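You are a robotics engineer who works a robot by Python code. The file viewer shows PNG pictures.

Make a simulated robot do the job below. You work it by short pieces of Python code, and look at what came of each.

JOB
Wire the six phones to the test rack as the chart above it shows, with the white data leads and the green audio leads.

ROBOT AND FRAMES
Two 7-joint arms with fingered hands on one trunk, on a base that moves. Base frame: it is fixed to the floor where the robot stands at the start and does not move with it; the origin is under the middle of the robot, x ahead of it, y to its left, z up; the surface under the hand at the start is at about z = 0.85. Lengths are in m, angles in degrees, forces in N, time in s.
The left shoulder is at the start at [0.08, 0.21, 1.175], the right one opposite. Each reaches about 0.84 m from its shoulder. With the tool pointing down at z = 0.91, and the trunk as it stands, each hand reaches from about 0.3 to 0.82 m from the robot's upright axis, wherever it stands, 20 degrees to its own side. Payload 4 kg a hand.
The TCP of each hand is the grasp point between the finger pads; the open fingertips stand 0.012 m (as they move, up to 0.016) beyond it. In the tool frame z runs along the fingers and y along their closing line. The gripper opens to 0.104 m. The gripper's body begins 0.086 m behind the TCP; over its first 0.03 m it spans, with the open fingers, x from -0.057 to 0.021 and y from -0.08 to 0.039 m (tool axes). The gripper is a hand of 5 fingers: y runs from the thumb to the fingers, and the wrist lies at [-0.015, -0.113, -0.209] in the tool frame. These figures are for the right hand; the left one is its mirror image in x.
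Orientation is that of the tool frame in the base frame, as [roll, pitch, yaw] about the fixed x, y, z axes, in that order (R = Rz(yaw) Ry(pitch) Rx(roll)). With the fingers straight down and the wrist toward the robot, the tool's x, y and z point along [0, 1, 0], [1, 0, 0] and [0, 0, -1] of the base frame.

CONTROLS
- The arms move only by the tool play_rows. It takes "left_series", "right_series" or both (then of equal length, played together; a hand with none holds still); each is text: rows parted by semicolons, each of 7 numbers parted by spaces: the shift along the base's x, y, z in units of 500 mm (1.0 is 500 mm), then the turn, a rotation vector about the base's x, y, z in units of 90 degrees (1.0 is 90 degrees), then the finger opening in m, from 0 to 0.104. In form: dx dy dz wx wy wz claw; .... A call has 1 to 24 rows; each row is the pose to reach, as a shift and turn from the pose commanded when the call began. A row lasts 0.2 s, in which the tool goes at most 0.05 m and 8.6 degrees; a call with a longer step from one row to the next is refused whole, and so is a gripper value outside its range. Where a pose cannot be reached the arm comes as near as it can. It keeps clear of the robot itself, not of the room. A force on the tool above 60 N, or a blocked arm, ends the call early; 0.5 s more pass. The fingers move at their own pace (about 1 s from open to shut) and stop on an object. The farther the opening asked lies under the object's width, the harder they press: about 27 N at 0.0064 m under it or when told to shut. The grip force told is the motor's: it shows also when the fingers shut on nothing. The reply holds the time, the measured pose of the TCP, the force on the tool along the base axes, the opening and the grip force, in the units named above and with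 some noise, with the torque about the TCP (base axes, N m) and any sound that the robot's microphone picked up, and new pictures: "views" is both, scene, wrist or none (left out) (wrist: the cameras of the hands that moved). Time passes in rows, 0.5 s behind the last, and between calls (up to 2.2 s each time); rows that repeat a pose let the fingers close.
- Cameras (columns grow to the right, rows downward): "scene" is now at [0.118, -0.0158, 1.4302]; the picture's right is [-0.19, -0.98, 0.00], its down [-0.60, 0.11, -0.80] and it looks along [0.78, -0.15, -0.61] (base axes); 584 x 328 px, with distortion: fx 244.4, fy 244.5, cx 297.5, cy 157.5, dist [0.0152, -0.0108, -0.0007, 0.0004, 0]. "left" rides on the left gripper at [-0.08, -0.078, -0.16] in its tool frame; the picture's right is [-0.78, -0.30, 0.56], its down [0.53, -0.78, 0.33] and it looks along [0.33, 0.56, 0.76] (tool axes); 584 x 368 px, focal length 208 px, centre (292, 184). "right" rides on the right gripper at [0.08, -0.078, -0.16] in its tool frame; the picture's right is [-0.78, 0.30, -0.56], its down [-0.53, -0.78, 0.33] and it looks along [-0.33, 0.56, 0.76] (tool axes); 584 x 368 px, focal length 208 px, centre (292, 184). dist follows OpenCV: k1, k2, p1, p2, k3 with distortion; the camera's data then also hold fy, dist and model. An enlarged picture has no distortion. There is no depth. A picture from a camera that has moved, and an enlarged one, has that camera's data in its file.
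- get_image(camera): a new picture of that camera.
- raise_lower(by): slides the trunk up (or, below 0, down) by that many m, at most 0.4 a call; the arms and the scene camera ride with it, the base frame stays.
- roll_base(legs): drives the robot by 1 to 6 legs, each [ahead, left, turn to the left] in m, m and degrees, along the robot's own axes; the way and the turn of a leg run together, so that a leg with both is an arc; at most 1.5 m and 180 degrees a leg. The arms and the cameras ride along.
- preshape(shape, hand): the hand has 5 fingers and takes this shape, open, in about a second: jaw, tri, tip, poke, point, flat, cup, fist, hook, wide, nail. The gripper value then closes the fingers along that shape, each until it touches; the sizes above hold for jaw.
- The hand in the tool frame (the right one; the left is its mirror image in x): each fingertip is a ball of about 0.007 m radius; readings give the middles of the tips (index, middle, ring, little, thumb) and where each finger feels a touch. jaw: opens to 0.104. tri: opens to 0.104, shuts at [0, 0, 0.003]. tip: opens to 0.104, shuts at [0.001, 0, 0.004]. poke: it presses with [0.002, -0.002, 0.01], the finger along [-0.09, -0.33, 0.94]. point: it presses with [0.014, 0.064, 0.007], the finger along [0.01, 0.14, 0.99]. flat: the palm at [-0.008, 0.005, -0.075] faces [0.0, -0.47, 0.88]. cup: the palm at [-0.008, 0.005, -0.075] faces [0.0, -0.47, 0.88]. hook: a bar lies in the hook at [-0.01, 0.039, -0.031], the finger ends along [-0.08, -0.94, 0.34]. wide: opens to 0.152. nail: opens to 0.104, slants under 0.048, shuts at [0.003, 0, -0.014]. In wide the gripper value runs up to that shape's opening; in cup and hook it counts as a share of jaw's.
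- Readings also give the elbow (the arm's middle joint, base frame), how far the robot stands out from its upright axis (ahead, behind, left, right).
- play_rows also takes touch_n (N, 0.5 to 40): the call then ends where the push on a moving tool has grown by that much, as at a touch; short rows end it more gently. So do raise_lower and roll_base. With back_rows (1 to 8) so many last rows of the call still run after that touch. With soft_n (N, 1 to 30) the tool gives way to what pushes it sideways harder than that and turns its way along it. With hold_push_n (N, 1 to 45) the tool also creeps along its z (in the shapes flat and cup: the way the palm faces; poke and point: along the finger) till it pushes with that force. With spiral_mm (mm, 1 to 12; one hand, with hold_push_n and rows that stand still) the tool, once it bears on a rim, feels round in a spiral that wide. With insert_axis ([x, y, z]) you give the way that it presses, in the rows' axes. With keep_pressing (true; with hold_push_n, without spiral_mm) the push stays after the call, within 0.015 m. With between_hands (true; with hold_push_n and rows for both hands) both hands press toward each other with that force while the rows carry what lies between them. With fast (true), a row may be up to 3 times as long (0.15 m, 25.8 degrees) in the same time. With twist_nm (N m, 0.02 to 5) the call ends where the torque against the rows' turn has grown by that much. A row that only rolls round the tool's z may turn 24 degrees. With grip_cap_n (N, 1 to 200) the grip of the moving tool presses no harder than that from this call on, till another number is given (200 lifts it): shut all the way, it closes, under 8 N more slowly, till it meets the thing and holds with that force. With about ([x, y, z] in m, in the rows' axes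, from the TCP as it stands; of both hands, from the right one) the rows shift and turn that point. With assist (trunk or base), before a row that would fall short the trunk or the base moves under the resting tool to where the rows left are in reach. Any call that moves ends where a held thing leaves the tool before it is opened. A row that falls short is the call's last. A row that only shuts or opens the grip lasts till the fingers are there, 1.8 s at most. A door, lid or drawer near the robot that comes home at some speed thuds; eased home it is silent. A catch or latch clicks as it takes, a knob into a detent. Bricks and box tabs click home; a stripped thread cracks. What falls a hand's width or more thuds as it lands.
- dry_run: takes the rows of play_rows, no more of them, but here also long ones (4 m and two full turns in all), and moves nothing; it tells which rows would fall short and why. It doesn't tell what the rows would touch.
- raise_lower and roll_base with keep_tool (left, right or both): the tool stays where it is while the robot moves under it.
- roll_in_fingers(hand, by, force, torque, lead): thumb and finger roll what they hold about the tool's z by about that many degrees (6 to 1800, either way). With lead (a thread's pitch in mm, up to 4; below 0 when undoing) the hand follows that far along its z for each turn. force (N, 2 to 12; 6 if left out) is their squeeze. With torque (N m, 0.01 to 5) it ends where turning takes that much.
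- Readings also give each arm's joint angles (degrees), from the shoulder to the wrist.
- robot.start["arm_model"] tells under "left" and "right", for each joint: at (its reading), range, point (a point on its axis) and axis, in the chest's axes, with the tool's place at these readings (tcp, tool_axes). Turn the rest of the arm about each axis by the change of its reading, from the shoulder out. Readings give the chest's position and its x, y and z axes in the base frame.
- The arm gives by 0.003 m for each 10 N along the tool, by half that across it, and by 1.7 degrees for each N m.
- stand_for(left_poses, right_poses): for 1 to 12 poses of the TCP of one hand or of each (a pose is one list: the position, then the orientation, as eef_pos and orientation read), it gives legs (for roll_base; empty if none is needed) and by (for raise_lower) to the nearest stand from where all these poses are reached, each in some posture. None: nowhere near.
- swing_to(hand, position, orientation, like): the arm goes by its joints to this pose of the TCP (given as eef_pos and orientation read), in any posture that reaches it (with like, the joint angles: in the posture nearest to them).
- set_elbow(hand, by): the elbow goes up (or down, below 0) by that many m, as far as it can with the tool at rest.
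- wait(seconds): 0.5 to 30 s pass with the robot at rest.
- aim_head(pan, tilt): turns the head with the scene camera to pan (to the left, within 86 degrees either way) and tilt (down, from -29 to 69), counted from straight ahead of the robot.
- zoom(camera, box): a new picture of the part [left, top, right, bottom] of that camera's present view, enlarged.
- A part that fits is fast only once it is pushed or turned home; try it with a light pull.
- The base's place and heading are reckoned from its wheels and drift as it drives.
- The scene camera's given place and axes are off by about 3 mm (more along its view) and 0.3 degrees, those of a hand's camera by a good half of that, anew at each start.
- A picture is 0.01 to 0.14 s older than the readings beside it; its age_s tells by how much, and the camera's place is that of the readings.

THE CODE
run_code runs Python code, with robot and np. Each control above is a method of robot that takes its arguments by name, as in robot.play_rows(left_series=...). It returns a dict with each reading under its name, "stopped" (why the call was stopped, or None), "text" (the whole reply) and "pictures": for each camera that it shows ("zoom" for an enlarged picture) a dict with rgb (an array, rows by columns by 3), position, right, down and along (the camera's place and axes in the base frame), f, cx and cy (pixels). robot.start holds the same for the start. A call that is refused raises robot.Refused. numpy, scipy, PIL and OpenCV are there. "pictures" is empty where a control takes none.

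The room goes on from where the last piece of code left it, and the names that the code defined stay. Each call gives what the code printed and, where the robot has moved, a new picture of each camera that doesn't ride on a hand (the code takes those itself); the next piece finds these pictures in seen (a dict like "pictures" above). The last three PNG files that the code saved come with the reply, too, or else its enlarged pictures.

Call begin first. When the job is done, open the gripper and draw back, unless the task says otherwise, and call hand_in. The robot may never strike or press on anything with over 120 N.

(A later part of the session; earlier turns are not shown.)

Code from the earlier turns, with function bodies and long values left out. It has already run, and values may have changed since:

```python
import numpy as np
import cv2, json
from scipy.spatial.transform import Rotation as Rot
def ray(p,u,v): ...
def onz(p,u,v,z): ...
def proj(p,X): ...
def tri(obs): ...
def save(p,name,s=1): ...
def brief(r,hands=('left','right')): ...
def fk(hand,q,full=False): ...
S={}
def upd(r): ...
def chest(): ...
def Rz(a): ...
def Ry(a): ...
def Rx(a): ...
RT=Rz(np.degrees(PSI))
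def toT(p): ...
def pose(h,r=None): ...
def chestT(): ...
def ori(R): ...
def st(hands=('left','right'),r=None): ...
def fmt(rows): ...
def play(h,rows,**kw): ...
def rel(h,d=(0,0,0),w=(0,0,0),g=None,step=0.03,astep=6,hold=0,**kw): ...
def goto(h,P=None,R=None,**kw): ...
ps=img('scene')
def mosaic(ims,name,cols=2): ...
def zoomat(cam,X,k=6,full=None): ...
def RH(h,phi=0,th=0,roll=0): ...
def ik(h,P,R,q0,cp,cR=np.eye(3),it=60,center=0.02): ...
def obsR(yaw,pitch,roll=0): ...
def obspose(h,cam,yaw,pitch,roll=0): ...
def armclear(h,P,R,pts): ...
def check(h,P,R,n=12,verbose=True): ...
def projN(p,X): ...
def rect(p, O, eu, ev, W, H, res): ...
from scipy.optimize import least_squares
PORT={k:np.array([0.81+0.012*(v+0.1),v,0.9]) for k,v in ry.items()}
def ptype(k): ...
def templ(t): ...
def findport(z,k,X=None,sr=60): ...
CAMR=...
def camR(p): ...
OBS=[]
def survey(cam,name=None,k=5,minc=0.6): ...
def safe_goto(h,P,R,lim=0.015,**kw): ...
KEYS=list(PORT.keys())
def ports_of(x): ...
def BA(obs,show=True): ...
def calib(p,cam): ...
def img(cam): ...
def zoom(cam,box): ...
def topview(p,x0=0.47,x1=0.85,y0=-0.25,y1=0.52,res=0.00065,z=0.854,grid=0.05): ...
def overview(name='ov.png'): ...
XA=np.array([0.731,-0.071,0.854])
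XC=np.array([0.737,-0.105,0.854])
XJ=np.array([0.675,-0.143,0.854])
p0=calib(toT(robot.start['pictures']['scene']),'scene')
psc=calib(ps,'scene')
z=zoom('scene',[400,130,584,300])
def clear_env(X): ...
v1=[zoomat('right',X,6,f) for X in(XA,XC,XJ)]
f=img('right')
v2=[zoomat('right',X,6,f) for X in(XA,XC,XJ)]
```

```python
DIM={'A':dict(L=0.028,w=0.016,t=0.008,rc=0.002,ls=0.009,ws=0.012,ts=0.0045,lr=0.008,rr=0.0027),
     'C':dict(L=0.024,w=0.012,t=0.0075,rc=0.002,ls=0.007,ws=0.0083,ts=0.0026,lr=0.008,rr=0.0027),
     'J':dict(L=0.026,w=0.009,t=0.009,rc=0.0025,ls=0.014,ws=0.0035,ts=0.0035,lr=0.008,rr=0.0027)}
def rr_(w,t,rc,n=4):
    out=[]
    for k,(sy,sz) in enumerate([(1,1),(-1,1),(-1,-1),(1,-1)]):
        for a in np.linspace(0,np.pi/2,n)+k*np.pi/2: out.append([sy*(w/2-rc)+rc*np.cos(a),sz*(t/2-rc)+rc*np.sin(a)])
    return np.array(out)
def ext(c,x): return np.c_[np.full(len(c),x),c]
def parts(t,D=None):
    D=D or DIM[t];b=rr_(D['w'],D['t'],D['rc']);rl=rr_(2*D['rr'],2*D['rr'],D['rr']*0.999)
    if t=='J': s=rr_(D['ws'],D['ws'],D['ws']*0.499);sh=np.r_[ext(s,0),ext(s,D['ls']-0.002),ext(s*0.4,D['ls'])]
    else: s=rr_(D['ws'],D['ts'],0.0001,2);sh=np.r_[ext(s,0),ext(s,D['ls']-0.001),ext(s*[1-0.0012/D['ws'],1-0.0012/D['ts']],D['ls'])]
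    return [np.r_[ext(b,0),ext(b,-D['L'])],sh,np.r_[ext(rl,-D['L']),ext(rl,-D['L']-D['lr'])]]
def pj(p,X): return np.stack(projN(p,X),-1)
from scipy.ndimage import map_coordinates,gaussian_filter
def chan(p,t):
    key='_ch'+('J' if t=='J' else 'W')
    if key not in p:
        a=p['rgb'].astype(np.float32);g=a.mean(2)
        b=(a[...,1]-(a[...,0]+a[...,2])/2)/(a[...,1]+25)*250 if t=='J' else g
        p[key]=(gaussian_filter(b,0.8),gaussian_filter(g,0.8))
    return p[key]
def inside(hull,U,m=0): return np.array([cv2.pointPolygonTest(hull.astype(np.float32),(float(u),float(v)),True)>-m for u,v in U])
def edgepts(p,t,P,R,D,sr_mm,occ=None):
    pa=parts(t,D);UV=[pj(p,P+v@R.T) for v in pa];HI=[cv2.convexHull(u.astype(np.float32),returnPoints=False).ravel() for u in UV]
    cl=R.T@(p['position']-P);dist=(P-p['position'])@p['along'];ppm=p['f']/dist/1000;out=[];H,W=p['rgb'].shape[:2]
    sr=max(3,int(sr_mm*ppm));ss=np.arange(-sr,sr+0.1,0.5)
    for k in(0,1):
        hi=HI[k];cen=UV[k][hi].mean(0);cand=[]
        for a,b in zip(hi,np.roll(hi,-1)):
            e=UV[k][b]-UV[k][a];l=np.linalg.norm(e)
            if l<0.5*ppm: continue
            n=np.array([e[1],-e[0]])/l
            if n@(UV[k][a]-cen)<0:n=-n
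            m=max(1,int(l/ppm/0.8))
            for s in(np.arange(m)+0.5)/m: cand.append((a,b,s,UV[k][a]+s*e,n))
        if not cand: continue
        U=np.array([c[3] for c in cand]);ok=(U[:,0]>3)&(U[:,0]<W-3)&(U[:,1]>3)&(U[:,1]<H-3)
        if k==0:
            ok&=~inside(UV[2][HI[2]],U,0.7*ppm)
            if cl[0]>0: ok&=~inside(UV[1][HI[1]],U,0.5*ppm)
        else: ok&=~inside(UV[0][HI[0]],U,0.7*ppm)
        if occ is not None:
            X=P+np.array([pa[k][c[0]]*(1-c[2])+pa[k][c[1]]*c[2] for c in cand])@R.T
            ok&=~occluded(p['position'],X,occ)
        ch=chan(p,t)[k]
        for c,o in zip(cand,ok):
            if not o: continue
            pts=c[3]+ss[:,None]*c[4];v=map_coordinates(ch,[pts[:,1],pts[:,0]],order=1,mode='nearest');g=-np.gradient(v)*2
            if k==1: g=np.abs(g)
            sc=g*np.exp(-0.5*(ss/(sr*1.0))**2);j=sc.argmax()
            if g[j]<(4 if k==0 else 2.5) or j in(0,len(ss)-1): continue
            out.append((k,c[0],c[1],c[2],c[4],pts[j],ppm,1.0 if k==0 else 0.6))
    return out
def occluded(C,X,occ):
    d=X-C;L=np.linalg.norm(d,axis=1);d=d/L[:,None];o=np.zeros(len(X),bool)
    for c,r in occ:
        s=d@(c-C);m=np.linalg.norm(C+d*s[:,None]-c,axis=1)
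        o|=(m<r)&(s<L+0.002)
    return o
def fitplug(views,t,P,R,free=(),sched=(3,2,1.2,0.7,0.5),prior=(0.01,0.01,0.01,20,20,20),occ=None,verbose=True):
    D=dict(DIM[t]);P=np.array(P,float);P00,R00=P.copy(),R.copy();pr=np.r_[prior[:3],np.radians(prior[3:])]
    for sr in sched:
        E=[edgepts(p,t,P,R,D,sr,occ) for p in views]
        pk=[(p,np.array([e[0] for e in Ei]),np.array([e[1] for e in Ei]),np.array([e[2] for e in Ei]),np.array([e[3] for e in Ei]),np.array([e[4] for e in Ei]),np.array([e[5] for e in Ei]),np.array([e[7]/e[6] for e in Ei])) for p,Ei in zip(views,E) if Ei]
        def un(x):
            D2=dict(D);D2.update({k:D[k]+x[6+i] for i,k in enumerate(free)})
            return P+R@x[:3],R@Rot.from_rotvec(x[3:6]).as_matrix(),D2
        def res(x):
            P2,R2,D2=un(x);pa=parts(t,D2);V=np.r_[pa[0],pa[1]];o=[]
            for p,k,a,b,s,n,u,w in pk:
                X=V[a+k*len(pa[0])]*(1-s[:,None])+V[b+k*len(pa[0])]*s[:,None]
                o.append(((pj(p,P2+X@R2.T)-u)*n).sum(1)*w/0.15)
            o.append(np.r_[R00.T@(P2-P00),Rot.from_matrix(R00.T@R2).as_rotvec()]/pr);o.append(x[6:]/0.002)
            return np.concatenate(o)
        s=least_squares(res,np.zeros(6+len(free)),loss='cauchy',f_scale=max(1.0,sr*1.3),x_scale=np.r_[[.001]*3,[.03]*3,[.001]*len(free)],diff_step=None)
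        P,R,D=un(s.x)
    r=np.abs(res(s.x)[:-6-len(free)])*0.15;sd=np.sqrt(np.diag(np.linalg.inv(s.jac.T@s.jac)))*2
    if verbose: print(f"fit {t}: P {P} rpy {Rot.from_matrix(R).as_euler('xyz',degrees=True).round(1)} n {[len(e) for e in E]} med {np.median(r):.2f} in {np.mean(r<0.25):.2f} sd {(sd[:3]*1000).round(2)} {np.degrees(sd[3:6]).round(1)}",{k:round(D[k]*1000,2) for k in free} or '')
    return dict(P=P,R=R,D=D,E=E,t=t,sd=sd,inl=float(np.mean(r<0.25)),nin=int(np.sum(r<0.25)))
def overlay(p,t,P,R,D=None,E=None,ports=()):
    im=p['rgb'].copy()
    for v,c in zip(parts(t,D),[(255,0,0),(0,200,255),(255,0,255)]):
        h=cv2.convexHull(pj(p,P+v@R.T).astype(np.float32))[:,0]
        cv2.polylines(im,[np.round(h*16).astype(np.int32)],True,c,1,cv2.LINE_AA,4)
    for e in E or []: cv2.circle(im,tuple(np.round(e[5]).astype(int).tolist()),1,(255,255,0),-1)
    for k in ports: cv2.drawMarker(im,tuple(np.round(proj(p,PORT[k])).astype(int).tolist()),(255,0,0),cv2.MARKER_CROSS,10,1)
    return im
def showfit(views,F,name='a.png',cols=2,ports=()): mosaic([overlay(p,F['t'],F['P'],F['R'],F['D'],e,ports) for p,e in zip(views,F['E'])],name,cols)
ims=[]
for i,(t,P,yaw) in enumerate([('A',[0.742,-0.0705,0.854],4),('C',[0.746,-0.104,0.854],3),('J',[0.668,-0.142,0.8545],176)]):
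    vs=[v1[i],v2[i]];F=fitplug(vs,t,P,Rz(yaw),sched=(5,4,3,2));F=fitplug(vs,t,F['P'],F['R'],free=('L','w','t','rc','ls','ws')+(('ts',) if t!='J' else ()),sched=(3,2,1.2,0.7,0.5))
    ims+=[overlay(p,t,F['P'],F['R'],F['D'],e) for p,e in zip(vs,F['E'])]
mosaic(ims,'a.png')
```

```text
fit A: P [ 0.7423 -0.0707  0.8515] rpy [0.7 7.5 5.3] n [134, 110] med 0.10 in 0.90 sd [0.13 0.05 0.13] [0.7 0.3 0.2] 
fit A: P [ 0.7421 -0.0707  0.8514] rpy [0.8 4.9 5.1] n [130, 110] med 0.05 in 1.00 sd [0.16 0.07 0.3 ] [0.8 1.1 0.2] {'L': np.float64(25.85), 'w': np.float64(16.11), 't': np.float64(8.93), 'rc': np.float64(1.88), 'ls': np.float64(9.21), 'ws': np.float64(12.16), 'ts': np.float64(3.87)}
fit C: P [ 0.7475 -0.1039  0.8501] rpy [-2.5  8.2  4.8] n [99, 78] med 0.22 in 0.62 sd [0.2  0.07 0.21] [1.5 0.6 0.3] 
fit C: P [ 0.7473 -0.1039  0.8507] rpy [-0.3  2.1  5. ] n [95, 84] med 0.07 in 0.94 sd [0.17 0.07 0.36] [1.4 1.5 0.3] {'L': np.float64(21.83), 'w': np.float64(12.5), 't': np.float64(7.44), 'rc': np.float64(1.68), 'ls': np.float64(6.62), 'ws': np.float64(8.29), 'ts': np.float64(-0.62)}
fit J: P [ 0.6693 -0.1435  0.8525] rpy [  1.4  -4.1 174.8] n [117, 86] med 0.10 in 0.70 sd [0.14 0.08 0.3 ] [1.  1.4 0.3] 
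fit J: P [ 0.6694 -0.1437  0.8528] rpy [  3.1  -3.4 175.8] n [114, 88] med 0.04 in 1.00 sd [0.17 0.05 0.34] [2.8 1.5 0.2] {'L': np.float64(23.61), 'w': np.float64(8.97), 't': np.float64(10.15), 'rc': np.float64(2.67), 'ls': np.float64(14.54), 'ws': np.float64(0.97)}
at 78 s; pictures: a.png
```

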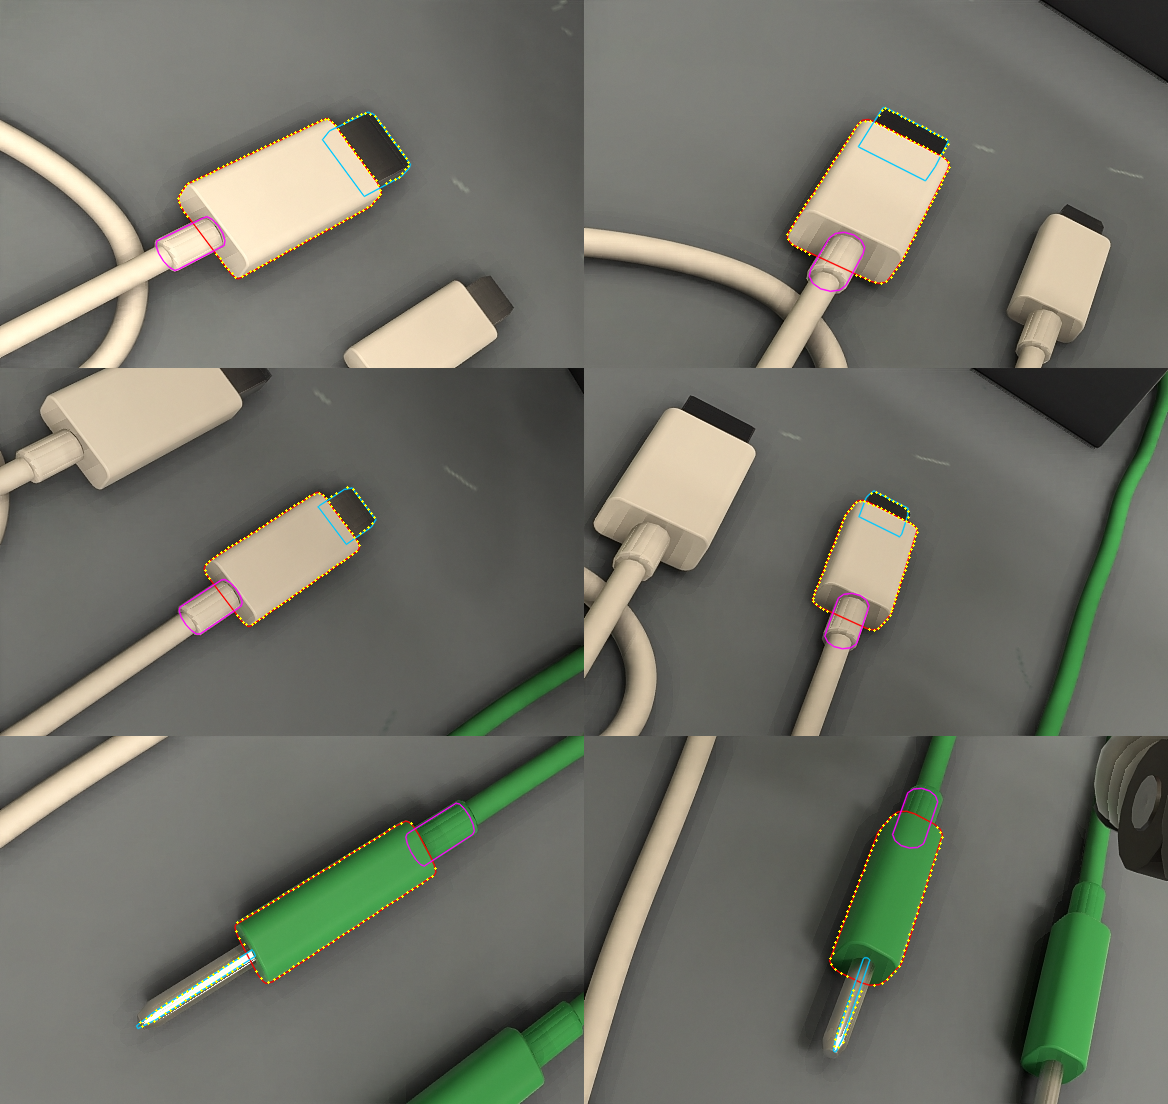

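```python
DIM['A'].update(L=0.026,w=0.016,t=0.0085,rc=0.0019,ls=0.009,ws=0.012,ts=0.0045)
DIM['C'].update(L=0.022,w=0.0124,t=0.007,rc=0.0017,ls=0.0066,ws=0.0083,ts=0.0025)
DIM['J'].update(L=0.024,w=0.009,t=0.009,rc=0.002,ls=0.014,ws=0.0035,ts=0.0035)
cp,cR=chestT();print(cp)
def reachmap(h,pts,cp,th=20):
    sg=1 if h=='left' else -1
    for x,y in pts:
        res={}
        qs,_,_,_=ik(h,[x,y,0.86],RH(h,-90*sg,th),[60,40,-50,80,30,-70,20],cp)
        for dr in(1,-1):
            q=qs
            for k in range(0,6):
                phi=-90*sg+dr*30*k;q,e,m,pp=ik(h,[x,y,0.86],RH(h,phi,th),q,cp,it=25)
                c=armclear(h,np.array([x,y,0.86]),RH(h,phi,th),pp).min()
                res[phi]=f"{m:3.0f}{'!' if c<0.01 else ' '}" if e<0.002 else '  - '
        print(h,(x,y),' '.join(f"{k}:{res[k]}" for k in sorted(res)))
pts=[(x,y) for y in(0.38,0.2,0.05,-0.12) for x in(0.58,0.73)]
reachmap('left',pts,cp);reachmap('right',pts,cp)
```

```text
[ 0.2201 -0.1119  1.3093]
left (0.58, 0.38) -240:  8  -210:  6  -180:  1! -150: 12! -120: 17! -90: 26  -60: 41  -30: 52  0: 50  30: 36  60: 15 
left (0.73, 0.38) -240:  -  -210:  -  -180:  -  -150:  -  -120:  -  -90: 38  -60: 41  -30: 50  0: 51  30: 33  60: 24 
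left (0.58, 0.2) -240: 14  -210: 12  -180:  7  -150:  6  -120: 16  -90: 33  -60: 38  -30: 35  0: 37  30: 21  60:  - 
left (0.73, 0.2) -240:  -  -210:  -  -180:  -  -150: 26  -120: 40  -90: 48  -60: 54  -30: 56  0: 33  30: 16  60: 11 
left (0.58, 0.05) -240: 16  -210: 13  -180:  9  -150: 16  -120: 31  -90: 37  -60: 28  -30: 16  0: 25  30: 21  60:  0 
left (0.73, 0.05) -240:  -  -210:  -  -180: 19! -150: 39  -120: 50  -90: 57  -60: 56  -30: 40  0: 18  30:  9  60:  1 
left (0.58, -0.12) -240: 17  -210: 24  -180: 29  -150: 38  -120: 47  -90: 40  -60: 28  -30: 27  0: 20  30: 12  60:  - 
left (0.73, -0.12) -240:  -  -210:  -  -180: 15! -150: 49  -120: 67  -90: 64  -60: 47  -30: 27  0: 16  30:  -  60:  - 
right (0.58, 0.38) -60:  -  -30:  -  0:  -  30:  -  60:  -  90:  -  120:  -  150:  -  180:  -  210:  -  240:  - 
right (0.73, 0.38) -60:  -  -30:  -  0:  -  30:  -  60:  -  90:  -  120:  -  150:  -  180:  -  210:  -  240:  - 
right (0.58, 0.2) -60:  -  -30:  -  0:  -  30:  -  60: 18  90: 45  120: 50  150: 38  180:  -  210:  -  240:  - 
right (0.73, 0.2) -60:  -  -30:  -  0:  -  30:  -  60:  -  90:  0  120:  -  150:  -  180:  -  210:  -  240:  - 
right (0.58, 0.05) -60:  -  -30:  -  0:  5  30: 15  60: 23  90: 33  120: 31  150: 10  180:  -  210:  -  240:  - 
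right (0.73, 0.05) -60:  -  -30:  -  0:  -  30: 18  60: 44  90: 58  120: 52  150: 29  180:  -  210:  -  240:  - 
right (0.58, -0.12) -60:  -  -30: 13  0: 21  30: 27  60: 27  90: 39  120: 46  150: 35  180: 26  210: 23  240: 17 
right (0.73, -0.12) -60:  -  -30:  2  0: 16  30: 27  60: 48  90: 64  120: 66  150: 50! 180: 17! 210:  -  240:  -
at 78 s; pictures: none, as the robot has not moved
```

```python
safe_goto('right',*obspose('right',[0.56,-0.22,1.08],20,20))
safe_goto('right',*obspose('right',[0.58,-0.27,1.03],45,25));st(['right'])
safe_goto('left',[0.66,0.2,1.05],RH('left',-30,20));st(['left'])
safe_goto('left',[0.72,0.06,0.92],RH('left',0,20),g=0.018);st(['left'])
f=img('right');z=zoomat('right',pose('left')[0]+[0,0,0.015],4,f);fl=img('left')
mosaic([f,z,fl],'a.png')
```

```text
t=81.1 stopped=None
 right: P [ 0.7341 -0.231   0.9166] rpy [154.9   0.2 135.2] F [-0.2 -0.2  0.7] w 0.0185 g 0.0 q [59.2, 66.4, -121.7, 88.5, 16.3, 2.3, 46.0] elb [ 0.429 -0.571  1.2  ]
t=84.0 stopped=None
 left: P [0.6614 0.1987 1.0497] rpy [180.   19.7 150.6] F [0.9 0.6 0.2] w 0.021 g 0.1 q [53.3, 17.1, -47.3, 124.2, -8.8, -100.1, 59.6] elb [0.334 0.165 1.019]
t=86.5 stopped=None
 left: P [0.7206 0.0616 0.9199] rpy [179.9  20.1 179.6] F [ 0.   0.5 -0.7] w 0.0154 g 0.0 q [12.7, 26.1, -51.1, 84.9, -22.0, -108.0, 124.7] elb [0.414 0.141 1.037]
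at 87 s; pictures: scene, a.png
```

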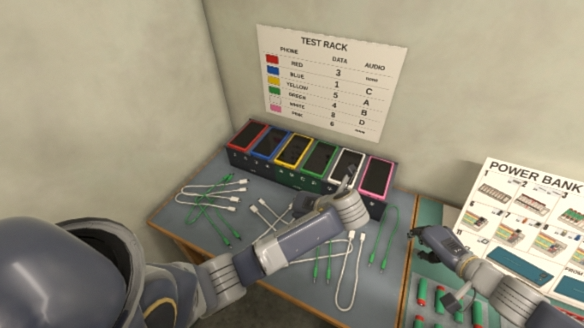

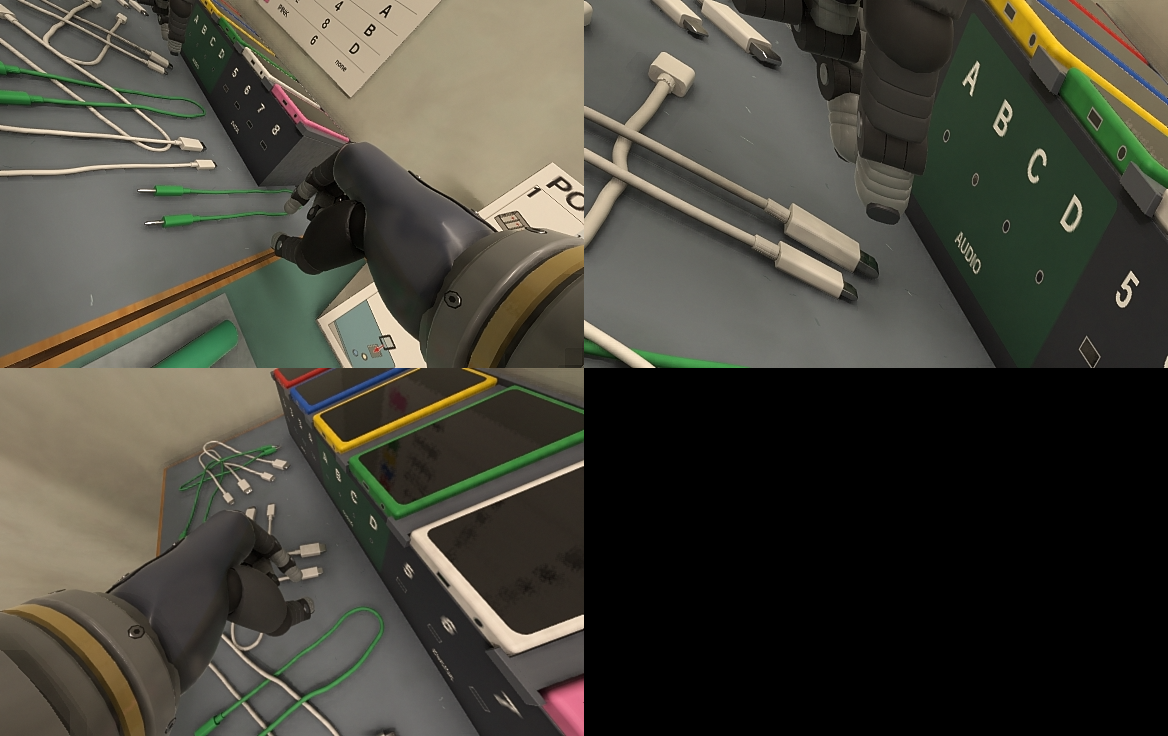

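```python
def tips(h,r=None):
    r=r or S;P,R=pose(h,r);return P+np.array(r[h+'_fingertips'])@R.T
goto('left',[0.72,0.06,0.872],RH('left',0,20))
r=rel('left',(0,0,-0.022),step=0.002,touch_n=2.5);st(['left']);print(tips('left'));print(r['text'][:200])
r=upd(robot.wait(seconds=0.6));st(['left']);print(tips('left'))
z=zoomat('right',pose('left')[0]+[-0.01,0,0.015],6);z2=zoomat('left',pose('left')[0],5)
mosaic([z,z2],'a.png')
```

```text
STOP stopped in row 7 (left hand): the force on the tool changed by as much as was asked; the commanded pose now lies on the row's line, as far along as the tool got
t=89.2 stopped=stopped in row 7 (left hand): the force on the tool changed by as much as was asked; the commanded pose now lies on the row's line, as far along as the tool got
 left: P [0.7198 0.0599 0.8634] rpy [179.8  20.  180. ] F [ 0.3 -0.2 -0.9] w 0.0155 g 0.0 q [11.3, 23.0, -50.7, 76.3, -23.3, -99.5, 130.2] elb [0.398 0.135 1.032]
[[0.7224 0.0766 0.86  ]
 [0.6953 0.0553 0.9048]
 [0.6764 0.0528 0.9063]
 [0.6651 0.0511 0.9099]
 [0.7206 0.0431 0.8603]]
clock: 89.2
left_eef_pos: [0.7019, -0.1704, 0.8634]
left_orientation: [179.8, 20.0, 161.6]
left_contact_force: [0.2, -0.3, -0.9]
left_torque: [0.01, 0.0, 0.0]
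left_grip_width: 0.0155
left_grasp_force:
t=89.8 stopped=None
 left: P [0.7196 0.0598 0.8634] rpy [179.7  20.  179.9] F [-0.4  0.1 -0.3] w 0.0155 g 0.1 q [11.3, 23.0, -50.8, 76.3, -23.3, -99.5, 130.3] elb [0.398 0.135 1.032]
[[0.7223 0.0765 0.86  ]
 [0.6951 0.0552 0.9048]
 [0.6762 0.0527 0.9063]
 [0.6649 0.0511 0.9099]
 [0.7204 0.043  0.8603]]
at 90 s; pictures: scene, a.png
```

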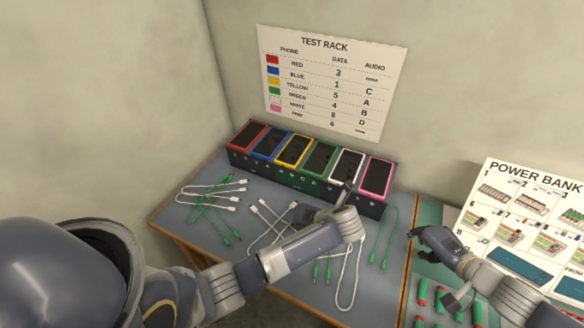

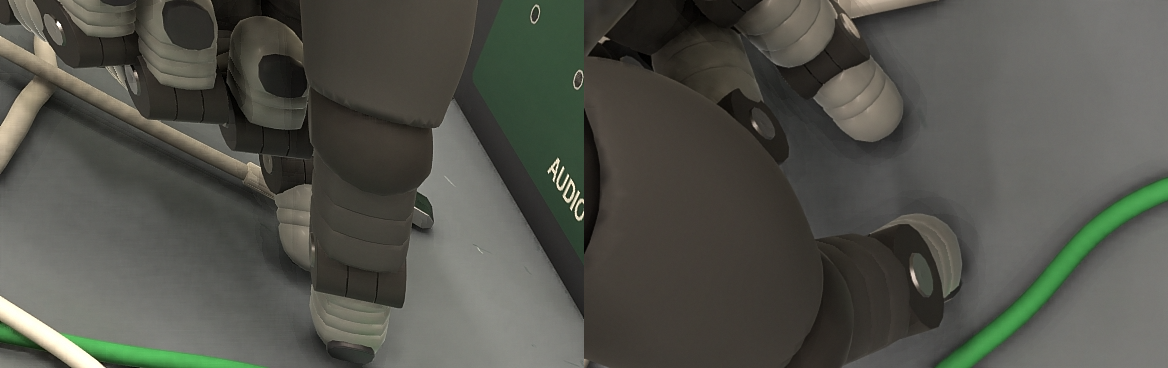

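```python
def force(h,r=None): return RT.T@np.array((r or S)[h+'_contact_force'])
for i in range(10):
    r=rel('left',(0,0,-0.001),hold=3);F=force('left');print(pose('left')[0],tips('left')[[0,4],2],F.round(1))
    if F[2]>5:break
z=zoomat('right',pose('left')[0]+[-0.01,0,0.015],6);z2=zoomat('left',pose('left')[0],5)
mosaic([z,z2],'a.png')
```

```text
[0.7195 0.0598 0.8632] [0.8597 0.8602] [-0.2 -0.5  1.5]
[0.7195 0.0596 0.863 ] [0.8596 0.8599] [-0.6 -0.7  3.3]
[0.7213 0.0586 0.8619] [0.8584 0.8589] [-0.1  0.6  4.9]
[0.7216 0.0587 0.8618] [0.8584 0.8605] [-1.5 -0.5  7.7]
at 94 s; pictures: scene, a.png
```

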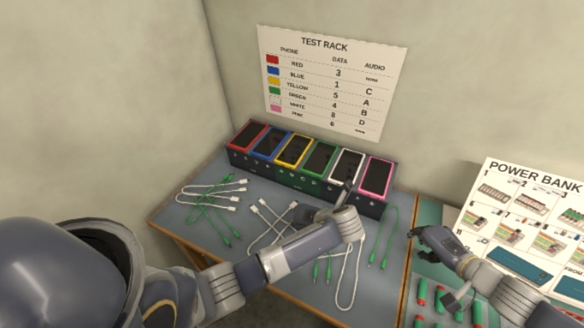

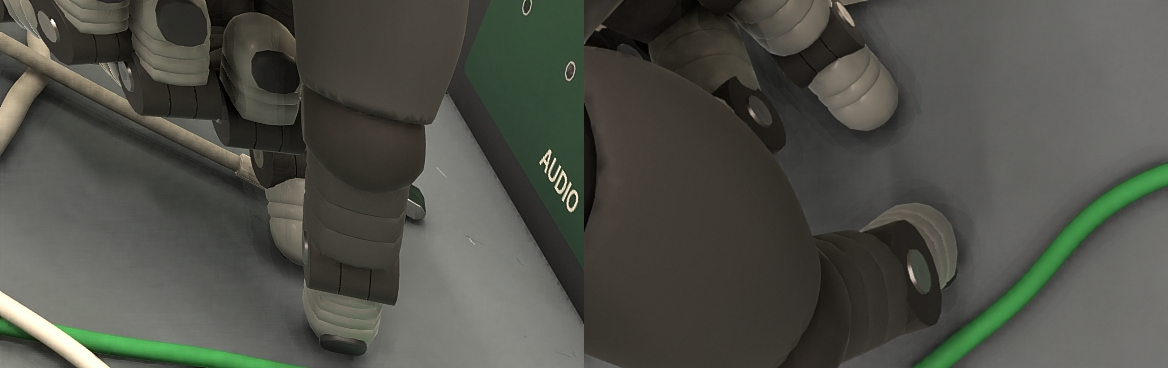

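```python
r=upd(robot.wait(seconds=1));print(r['text'])
P,R=pose('left');z=zoomat('right',P+[-0.02,0,0.03],3)
im=z['rgb'].copy()
for X in tips('left'):
    u=proj(z,X);rad=z['f']*0.007/((X-z['position'])@z['along']);cv2.circle(im,(int(u[0]),int(u[1])),int(rad),(255,0,0),1)
z2=zoomat('left',P,5);im2=z2['rgb'].copy()
for X in tips('left'):
    u=proj(z2,X);rad=z2['f']*0.007/((X-z2['position'])@z2['along']);cv2.circle(im2,(int(u[0]),int(u[1])),int(rad),(255,0,0),1)
mosaic([im,im2],'a.png')
```

```text
clock: 94.7
left_eef_pos: [0.7027, -0.1723, 0.8622]
left_orientation: [179.9, 20.2, 161.6]
left_contact_force: [-2.6, 0.1, 8.4]
left_mean force: [-2.48, 0.63, 7.9]
left_torque: [-0.14, 0.1, -0.05]
left_grip_width: 0.0164
left_grasp_force: 0.1
left_shape: tip
left_fingertips: [[0.0, 0.0154, 0.0037], [0.0083, -0.0045, -0.047], [0.0261, -0.0069, -0.0552], [0.0355, -0.0085, -0.0624], [-0.0001, -0.0173, 0.0031]]
left_touch: [-, -, -, -, [0.0067, -0.0178, 0.0111]]
left_joint angles: [11.3, 23.0, -50.6, 76.1, -23.2, -99.1, 130.3]
left_elbow: [0.4164, 0.0026, 1.03]
right_eef_pos: [0.6221, -0.4501, 0.9172]
right_orientation: [155.1, 0.1, 116.8]
right_contact_force: [-0.3, 0.0, 0.1]
right_mean force: [0.23, 0.11, -0.08]
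right_torque: [0.01, 0.01, 0.01]
right_grip_width: 0.0185
right_grasp_force: 0.0
right_shape: tip
right_fingertips: [[0.0, 0.0171, 0.0036], [-0.0099, -0.0043, -0.0471], [-0.0249, -0.007, -0.0552], [-0.0368, -0.0071, -0.0622], [0.0003, -0.0172, 0.0023]]
right_joint angles: [58.9, 66.4, -121.7, 88.3, 16.4, 2.3, 46.2]
right_elbow: [0.2248, -0.6774, 1.1991]
trunk travel left (down, up): [-0.686, 0.154]
robot x, y, heading: [0.1737, -0.1769, -18.4]
stands out: [0.557, 0.27, 0.316, 0.524]
chest position: [0.1734, -0.1759, 1.311]
chest axes: [[0.9489, -0.3155, -0.0011], [0.3155, 0.9489, 0.001], [0.0007, -0.0013, 1.0]]
head pan, tilt: [25.1, 45.0]
at 95 s; pictures: scene, a.png
```

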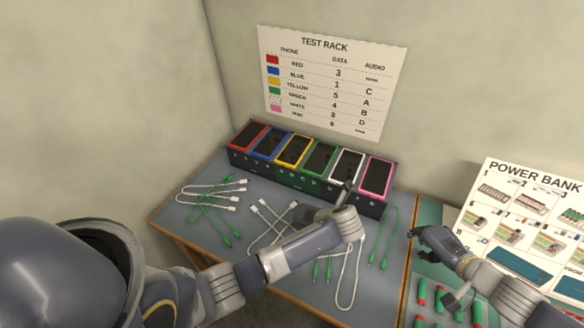

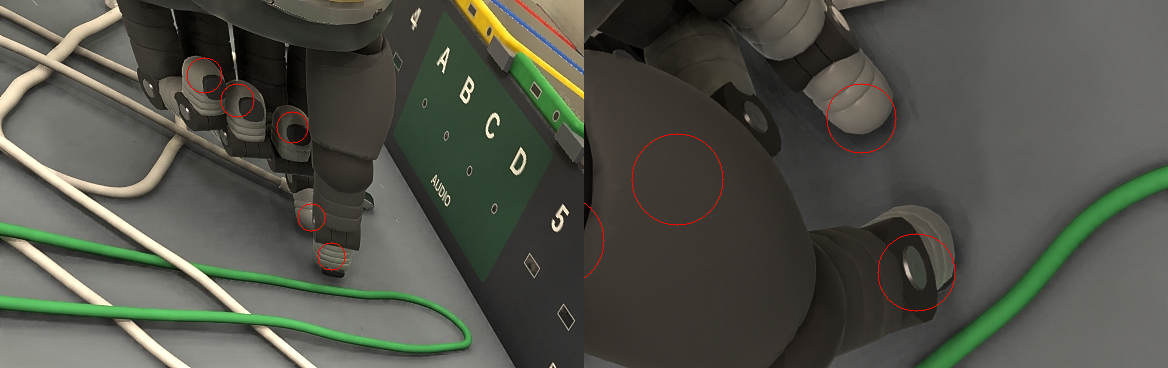

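```python
rel('left',(0,0,0.08))
safe_goto('left',[0.70,-0.03,0.985],RH('left',-115,8));st(['left'])
ims=[]
def drawtips(z,h):
    im=z['rgb'].copy()
    for X in tips(h)[[0,4]]:
        u=proj(z,X);rad=z['f']*0.007/((X-z['position'])@z['along']);cv2.circle(im,(int(u[0]),int(u[1])),int(rad),(255,0,0),1)
    return im
for sh in('tip','nail'):
    upd(robot.preshape(shape=sh,hand='left'))
    for g in(0.022,0.009):
        rel('left',g=g,hold=2);P,R=pose('left');z=zoomat('right',P+[0,0,0.025],3.5);ims.append(drawtips(z,'left'));print(sh,S['left_grip_width'],S['left_fingertips'])
mosaic(ims,'a.png');print(R.T@(z['position']-P))
```

```text
t=100.4 stopped=None
 left: P [ 0.7007 -0.0284  0.9856] rpy [180.    8.   64.9] F [ 0.4 -0.2 -0.5] w 0.0172 g 0.1 q [43.0, 32.2, -65.9, 103.5, 33.4, -76.3, 11.2] elb [0.396 0.216 1.053]
tip 0.022 [[0.0007, 0.0168, 0.0039], [0.0079, -0.0046, -0.0468], [0.0261, -0.0069, -0.0552], [0.0355, -0.0085, -0.0624], [-0.0003, -0.0208, 0.0024]]
tip 0.0085 [[-0.0009, 0.0112, 0.0041], [0.0079, -0.0046, -0.0468], [0.0261, -0.0069, -0.0552], [0.0355, -0.0085, -0.0624], [-0.0002, -0.0128, 0.0036]]
nail 0.0216 [[-0.0031, 0.0178, -0.0146], [0.0076, -0.0042, -0.0475], [0.0252, -0.0066, -0.0554], [0.0355, -0.0085, -0.0624], [-0.001, -0.0181, -0.015]]
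nail 0.0087 [[-0.004, 0.0115, -0.0132], [0.0092, -0.0039, -0.0465], [0.0241, -0.0066, -0.0557], [0.0366, -0.0071, -0.0617], [-0.0031, -0.0119, -0.0152]]
[-0.2722 -0.0025 -0.0031]
at 109 s; pictures: scene, a.png
```

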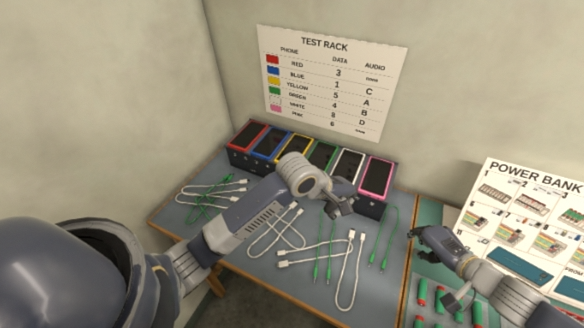

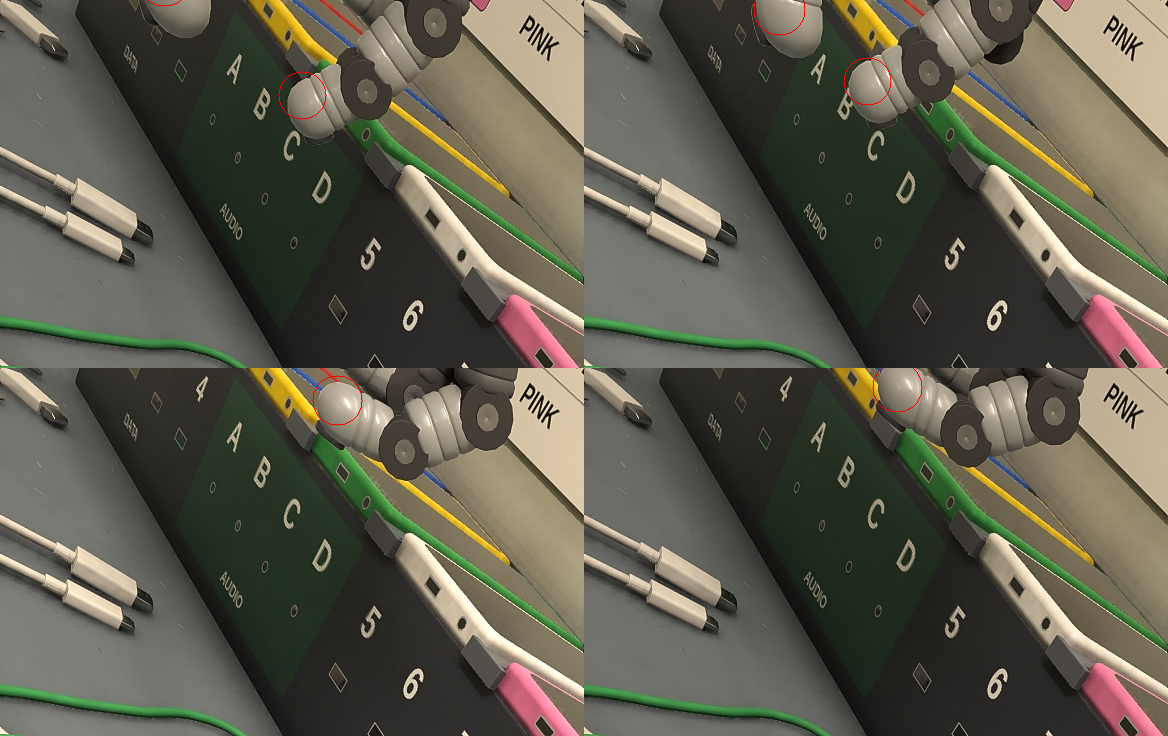

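```python
def camRt(h):
    U,_,Vt=np.linalg.svd(CAMR[h].T);return U@Vt
def aimpose(h,cam,X,px=None,roll=0):
    px=px or ((200,120) if h=='right' else (384,120))
    d=camRt(h)@np.array([(px[0]-292)/208,(px[1]-184)/208,1]);d/=np.linalg.norm(d)
    t=np.array(X)-cam;t=t/np.linalg.norm(t)
    s=least_squares(lambda a:obsR(a[0],a[1],roll)@d-t,[np.degrees(np.arctan2(t[1],t[0])),20])
    return obspose(h,cam,s.x[0],s.x[1],roll)+(s.x,)
def upright(p,X,size=0.07,n=440,up=(0,0,1)):
    a=np.array(X)-p['position'];d=np.linalg.norm(a);a/=d;r=np.cross(a,up);r/=np.linalg.norm(r);dn=np.cross(a,r)
    W=int(n*4/3);q=dict(position=p['position'],right=r,down=dn,along=a,f=n*d/size,cx=W/2,cy=n/2)
    res=size/n;q['rgb']=rect(p,np.array(X)-r*W/2*res-dn*n/2*res,r,dn,W,n,res);return q
P,R=pose('left')
Pr,Rr,a=aimpose('right',np.array([0.60,-0.25,1.0]),P);print(Pr,a);safe_goto('right',Pr,Rr)
ims=[]
for sh in('tip','nail'):
    upd(robot.preshape(shape=sh,hand='left'))
    for g in(0.022,0.009):
        rel('left',g=g,hold=2);upd(robot.wait(seconds=0.5));P,R=pose('left');z=upright(zoomat('right',P+[0,0,0.025],3),P+[0,0,0.025],0.09);ims.append(drawtips(z,'left'))
mosaic(ims,'a.png');print(R.T@(z['position']-P))
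```

```text
[ 0.7619 -0.1495  0.9579] [56.6555 50.322 ]
[-0.2406  0.0057  0.0198]
at 121 s; pictures: scene, a.png
```

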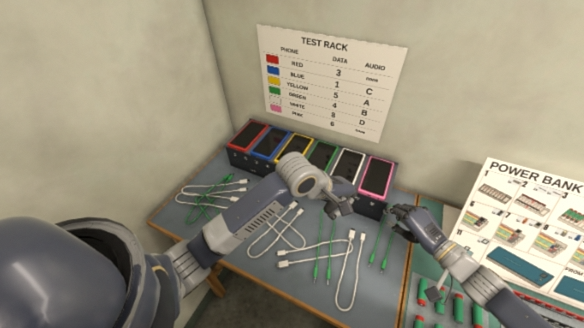

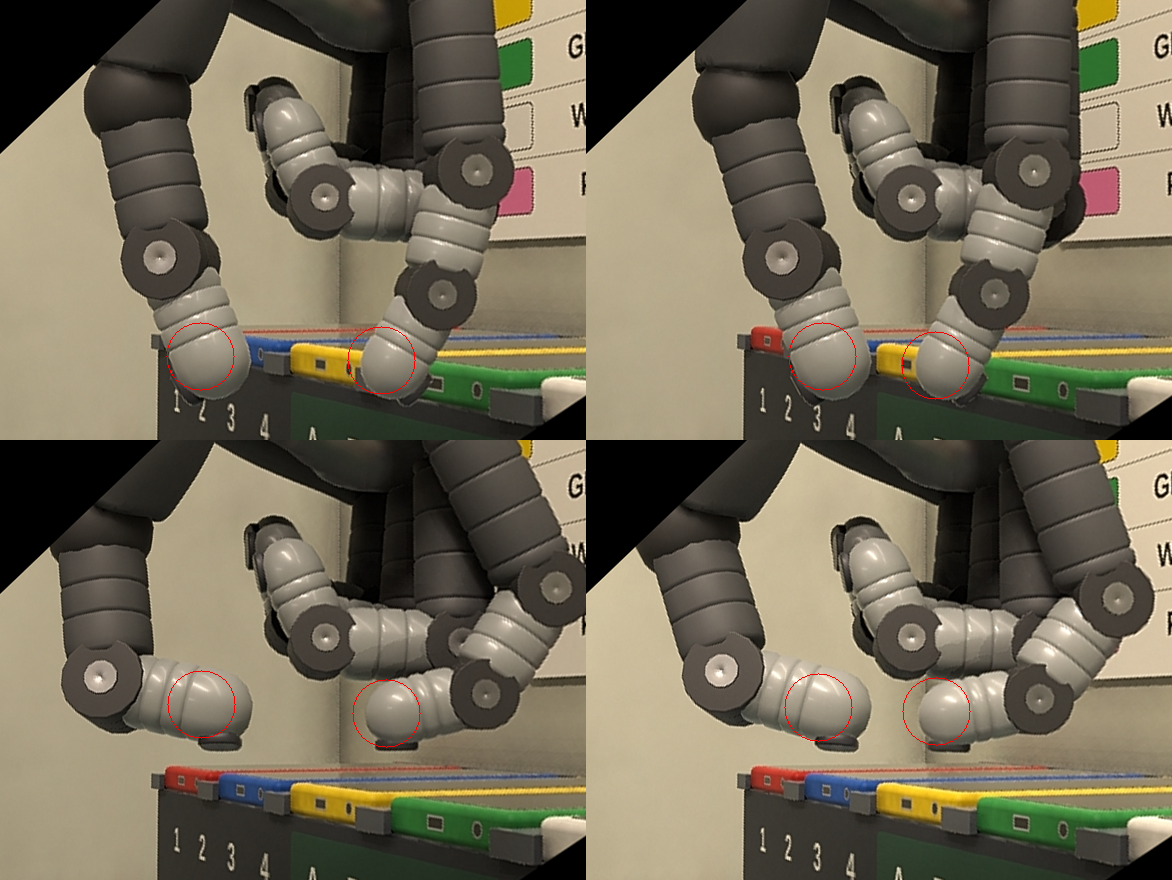

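```python
a=[zoom('right',[100,100,200,163]) for i in range(4)]
for p in a: print(p['raw'][0],Rot.from_matrix(p['raw'][1]).as_euler('xyz',degrees=True))
def BA2(obs,sf=0.02,sarm=0.0,sv=(0.0002,0.0005)):
    cams=['left','right','scene'];n0=5+len(KEYS);vs=sorted(set(o['v'] for o in obs));vix={v:i for i,v in enumerate(vs)}
    pos=np.array([o['pos'] for o in obs]);Rm=np.array([o['R'] for o in obs]);xy=np.array([o['xy'] for o in obs])
    ci=np.array([cams.index(o['cam']) for o in obs]);vi=np.array([vix[o['v']] for o in obs]);ki=[o['key'] for o in obs];n1=n0+18;n2=n1+3+9
    def res(x,raw=False):
        Pp=ports_of(x);X=np.array([Pp[k] for k in ki]);cal=x[n0:n1].reshape(3,6)[ci]+x[n2:].reshape(-1,6)[vi]
        q=np.einsum('nij,ni->nj',Rm,X-pos-x[n1+3:n2].reshape(3,3)[ci])-cal[:,:3];q=Rot.from_rotvec(-cal[:,3:]).apply(q)
        e=(q[:,:2]/q[:,2:]*(1+x[n1:n1+3][ci])[:,None]-xy)*q[:,2:]*1000
        if raw: return e
        pr=x[n0:n1].reshape(3,6)/np.array([[.002]*3+[.004]*3]*2+[[.004]*3+[.006]*3])
        pv=x[n2:].reshape(-1,6)/np.array([sv[0]]*3+[sv[1]]*3)
        return np.r_[e.ravel()/0.2,pr.ravel(),pv.ravel(),x[5:n0]/0.01,x[n1:n1+3]/max(sf,1e-6),x[n1+3:n2]/max(sarm,1e-7)]
    x=np.r_[0.812,0.01,0.9,0.9645,0,np.zeros(len(KEYS)+18+12+6*len(vs))]
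    s=least_squares(res,x,loss='soft_l1',x_scale=0.001);x=s.x;e=np.linalg.norm(res(x,True),axis=1)
    print('cost %.1f'%s.cost,'rack',x[:5],'med',np.median(e).round(3),'f',x[n1:n1+3],'arm',(x[n1+3:n2]*1000).round(1))
    for i,c in enumerate(cams): print('   ',c,(x[n0+6*i:n0+6*i+6]*1000).round(1))
    print('    view rms',(x[n2:].reshape(-1,6).std(0)*1000).round(2))
BA2(OBS,0,0);BA2(OBS,0.02,0);BA2(OBS,0,0.003);BA2(OBS,0.02,0.003,(0.0005,0.002))
```

```text
[ 0.5998 -0.2514  0.9996] [-93.9701 -35.4374 -50.7239]
[ 0.5998 -0.2514  0.9996] [-93.9701 -35.4374 -50.7239]
[ 0.5998 -0.2514  0.9996] [-93.9701 -35.4374 -50.7239]
[ 0.5998 -0.2514  0.9996] [-93.9701 -35.4374 -50.7239]
cost 77.7 rack [0.8115 0.0107 0.8978 0.9618 0.0002] med 0.078 f [-0.  0.  0.] arm [ 0.  0.  0. -0. -0. -0.  0.  0. -0.]
    left [-1.3  0.6 -0.6  0.4  2.7  2.4]
    right [ 0.2  1.3  4.5 -4.4 -0.2  2.8]
    scene [-0.5 -4.5 10.  -2.9  4.1  5.4]
    view rms [0.47 0.35 0.26 0.38 0.37 0.34]
cost 74.2 rack [0.8112 0.0105 0.8979 0.9619 0.0002] med 0.082 f [-0.0008  0.0034  0.0108] arm [ 0.  0. -0. -0. -0.  0.  0.  0.  0.]
    left [-1.2  0.8 -0.4  0.5  2.7  2.4]
    right [ 0.2  1.2  3.7 -4.2 -0.9  3. ]
    scene [ 0.2 -4.8  2.1 -3.5  2.9  5.4]
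    view rms [0.47 0.34 0.22 0.37 0.38 0.36]
cost 73.8 rack [0.8107 0.0113 0.898  0.962  0.0002] med 0.077 f [-0.  0.  0.] arm [-0.2  2.1  0.3 -1.8  1.8  0.1  2.1  2.4 -0.4]
    left [-1.   0.8 -0.9  1.1  3.7  2.7]
    right [ 0.7  1.1  5.  -4.9  0.7  3.1]
    scene [-1.9 -3.1  7.1 -3.2  5.3  5.8]
    view rms [0.41 0.35 0.2  0.36 0.44 0.32]
cost 35.9 rack [0.8103 0.0095 0.8983 0.9622 0.0002] med 0.061 f [-0.0013  0.0017  0.0093] arm [-0.1  1.7  0.3 -1.3  1.7 -0.6  1.5  1.4  0.3]
    left [-1.   1.3 -0.9  0.7  2.3  1.6]
    right [ 0.6  0.6  4.2 -3.3 -0.1  2. ]
    scene [-1.1 -3.2  2.1 -2.9  2.3  4.2]
    view rms [0.37 0.27 0.3  1.01 0.92 0.76]
at 121 s; pictures: 427_zoom.png, 428_zoom.png, 429_zoom.png
```

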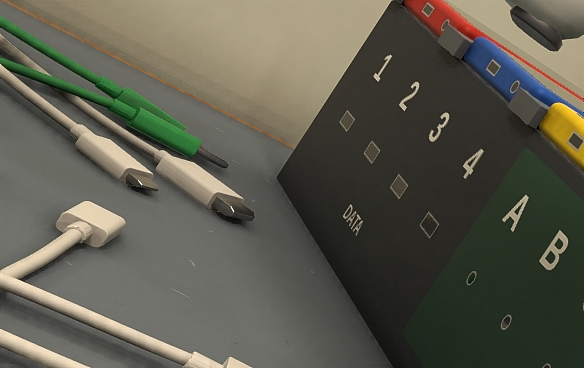

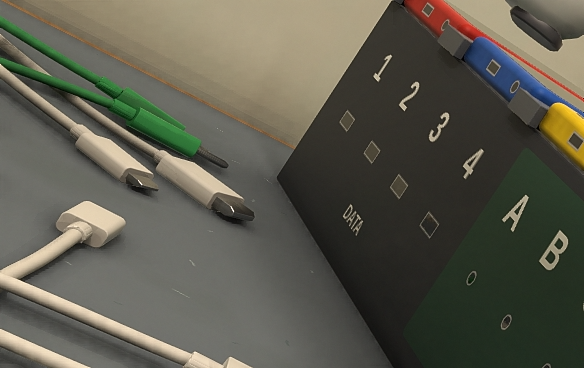

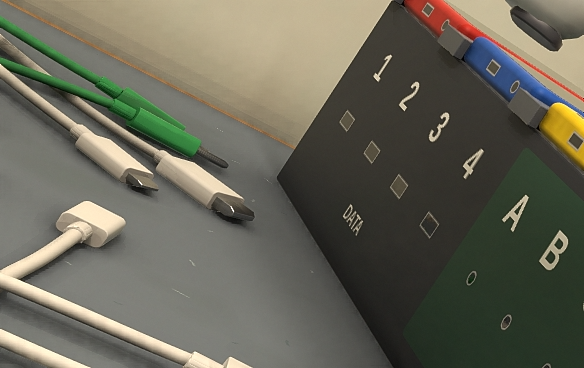

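```python
def nop(): save(np.zeros((4,4,3),np.uint8),'a.png')
upd(robot.preshape(shape='tip',hand='left'));rel('left',g=0.02)
PARK=aimpose('right',np.array([0.54,-0.33,1.02]),[0.68,-0.08,0.95])[:2];print(PARK[0]);safe_goto('right',*PARK)
def yawof(R): return np.degrees(np.arctan2(R[1,0],R[0,0]))
def grasp_pose(h,P,yaw,back,th,z):
    R=RH(h,yaw,th);G=np.array(P)-back*Rz(yaw)[:,0];G[2]=z
    return G-R@np.array([0,0,0.0035]),R
def fingocc(h,P=None,R=None):
    if P is None: P,R=pose(h)
    ft=np.array(S[h+'_fingertips']);o=[]
    for c,r,d in((ft[0],0.0078,np.array([0,0.5,-0.87])),(ft[4],0.0095,np.array([0,-0.4,-0.92]))):
        c=c+np.array([0,0.0012,0.0005])
        for s in np.arange(0,0.05,0.004): o.append((P+R@(c+d*s),r+0.04*s))
    o.append((P+R@np.array([0,-0.03,-0.07]),0.022))
    return o
Pp=np.array([0.7473,-0.1039,0.8515]);yw=5
G,R=grasp_pose('left',Pp,yw,0.013,5,0.885)
safe_goto('left',[0.70,-0.05,0.95],RH('left',-50,15));safe_goto('left',G,R);st(['left'])
z=zoomat('left',Pp-[0.011,0,0],6);F=fitplug([z],'C',Pp,Rz(yw),sched=(4,3,2,1,0.6),prior=(.01,.01,.0003,1,1,20),occ=fingocc('left'))
z2=zoomat('right',Pp,5)
mosaic([overlay(z,'C',F['P'],F['R'],E=F['E'][0]),overlay(z2,'C',F['P'],F['R'])],'a.png')
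```

```text
[ 0.7035 -0.2523  0.9471]
t=131.8 stopped=None
 left: P [ 0.7355 -0.1034  0.8882] rpy [ 179.8    4.9 -175.1] F [0.1 0.9 0.1] w 0.0199 g 0.0 q [-27.3, 53.1, -34.4, 34.0, -0.3, -108.3, 139.7] elb [0.508 0.005 1.117]
fit C: P [ 0.747  -0.1001  0.8516] rpy [-0.  -0.6  4.7] n [65] med 0.05 in 0.98 sd [0.22 0.27 0.63] [1.9 1.8 0.9]
at 132 s; pictures: scene, a.png
```

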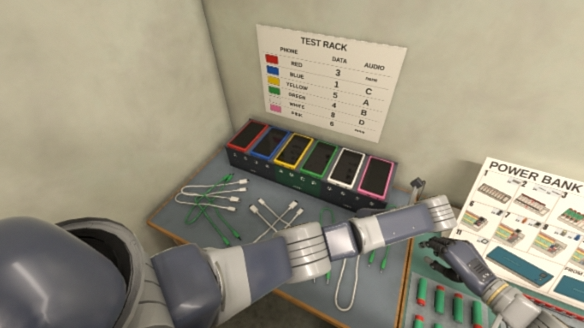

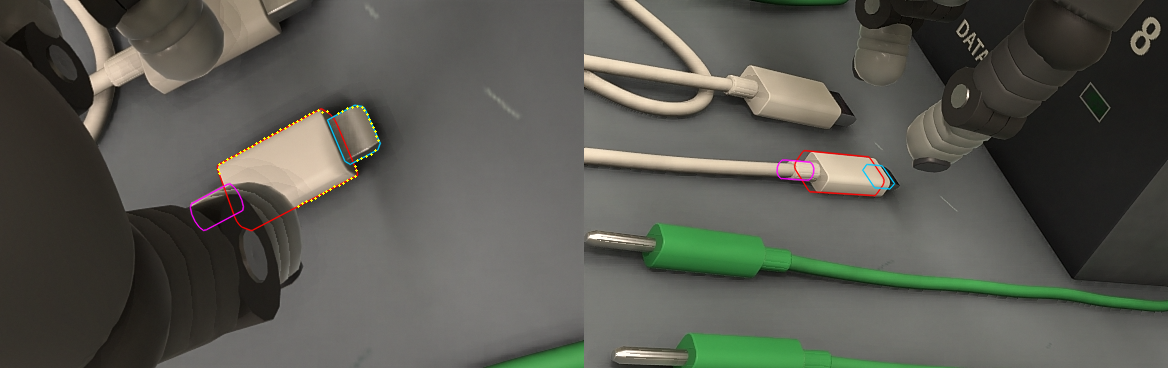

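```python
G,R=grasp_pose('left',F['P'],yawof(F['R']),0.013,5,0.866)
goto('left',G,R,step=0.01)
r=rel('left',(0,0,-0.014),step=0.002,touch_n=3);st(['left']);print(tips('left')[[0,4]],S.get('left_touch'))
z0=zoomat('left',Pp-[0.011,0,0],6);z1=zoomat('right',Pp,5)
r=rel('left',g=0.0,hold=4,hold_push_n=3);st(['left']);print(tips('left')[[0,4]],S.get('left_touch'))
z2=zoomat('left',Pp-[0.011,0,0],6);z3=zoomat('right',Pp,5)
mosaic([z0,z1,z2,z3],'a.png')
```

```text
STOP stopped in row 6 (left hand): the force on the tool changed by as much as was asked; the commanded pose now lies on the row's line, as far along as the tool got
t=134.3 stopped=stopped in row 6 (left hand): the force on the tool changed by as much as was asked; the commanded pose now lies on the row's line, as far along as the tool got
 left: P [ 0.7338 -0.102   0.862 ] rpy [ 179.8    4.9 -175.1] F [-0.3 -0.4 -1.4] w 0.0194 g 0.0 q [-28.4, 52.4, -33.9, 29.6, -0.4, -103.9, 140.8] elb [ 0.501 -0.002  1.114]
[[ 0.7321 -0.086   0.8572]
 [ 0.7358 -0.1201  0.8586]] [None, None, None, None, [0.0067, -0.0178, 0.0111]]
t=136.4 stopped=None
 left: P [ 0.7337 -0.1017  0.8635] rpy [ 179.8    5.  -175.1] F [-0.2  0.5  3.5] w 0.0001 g 10.8 q [-28.5, 52.6, -33.9, 29.6, -0.4, -104.0, 140.8] elb [ 0.503 -0.     1.114]
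[[ 0.7357 -0.0969  0.8605]
 [ 0.7343 -0.107   0.8612]] [[0.0008, 0.0028, 0.0065], None, None, None, None]
at 136 s; pictures: scene, a.png
```

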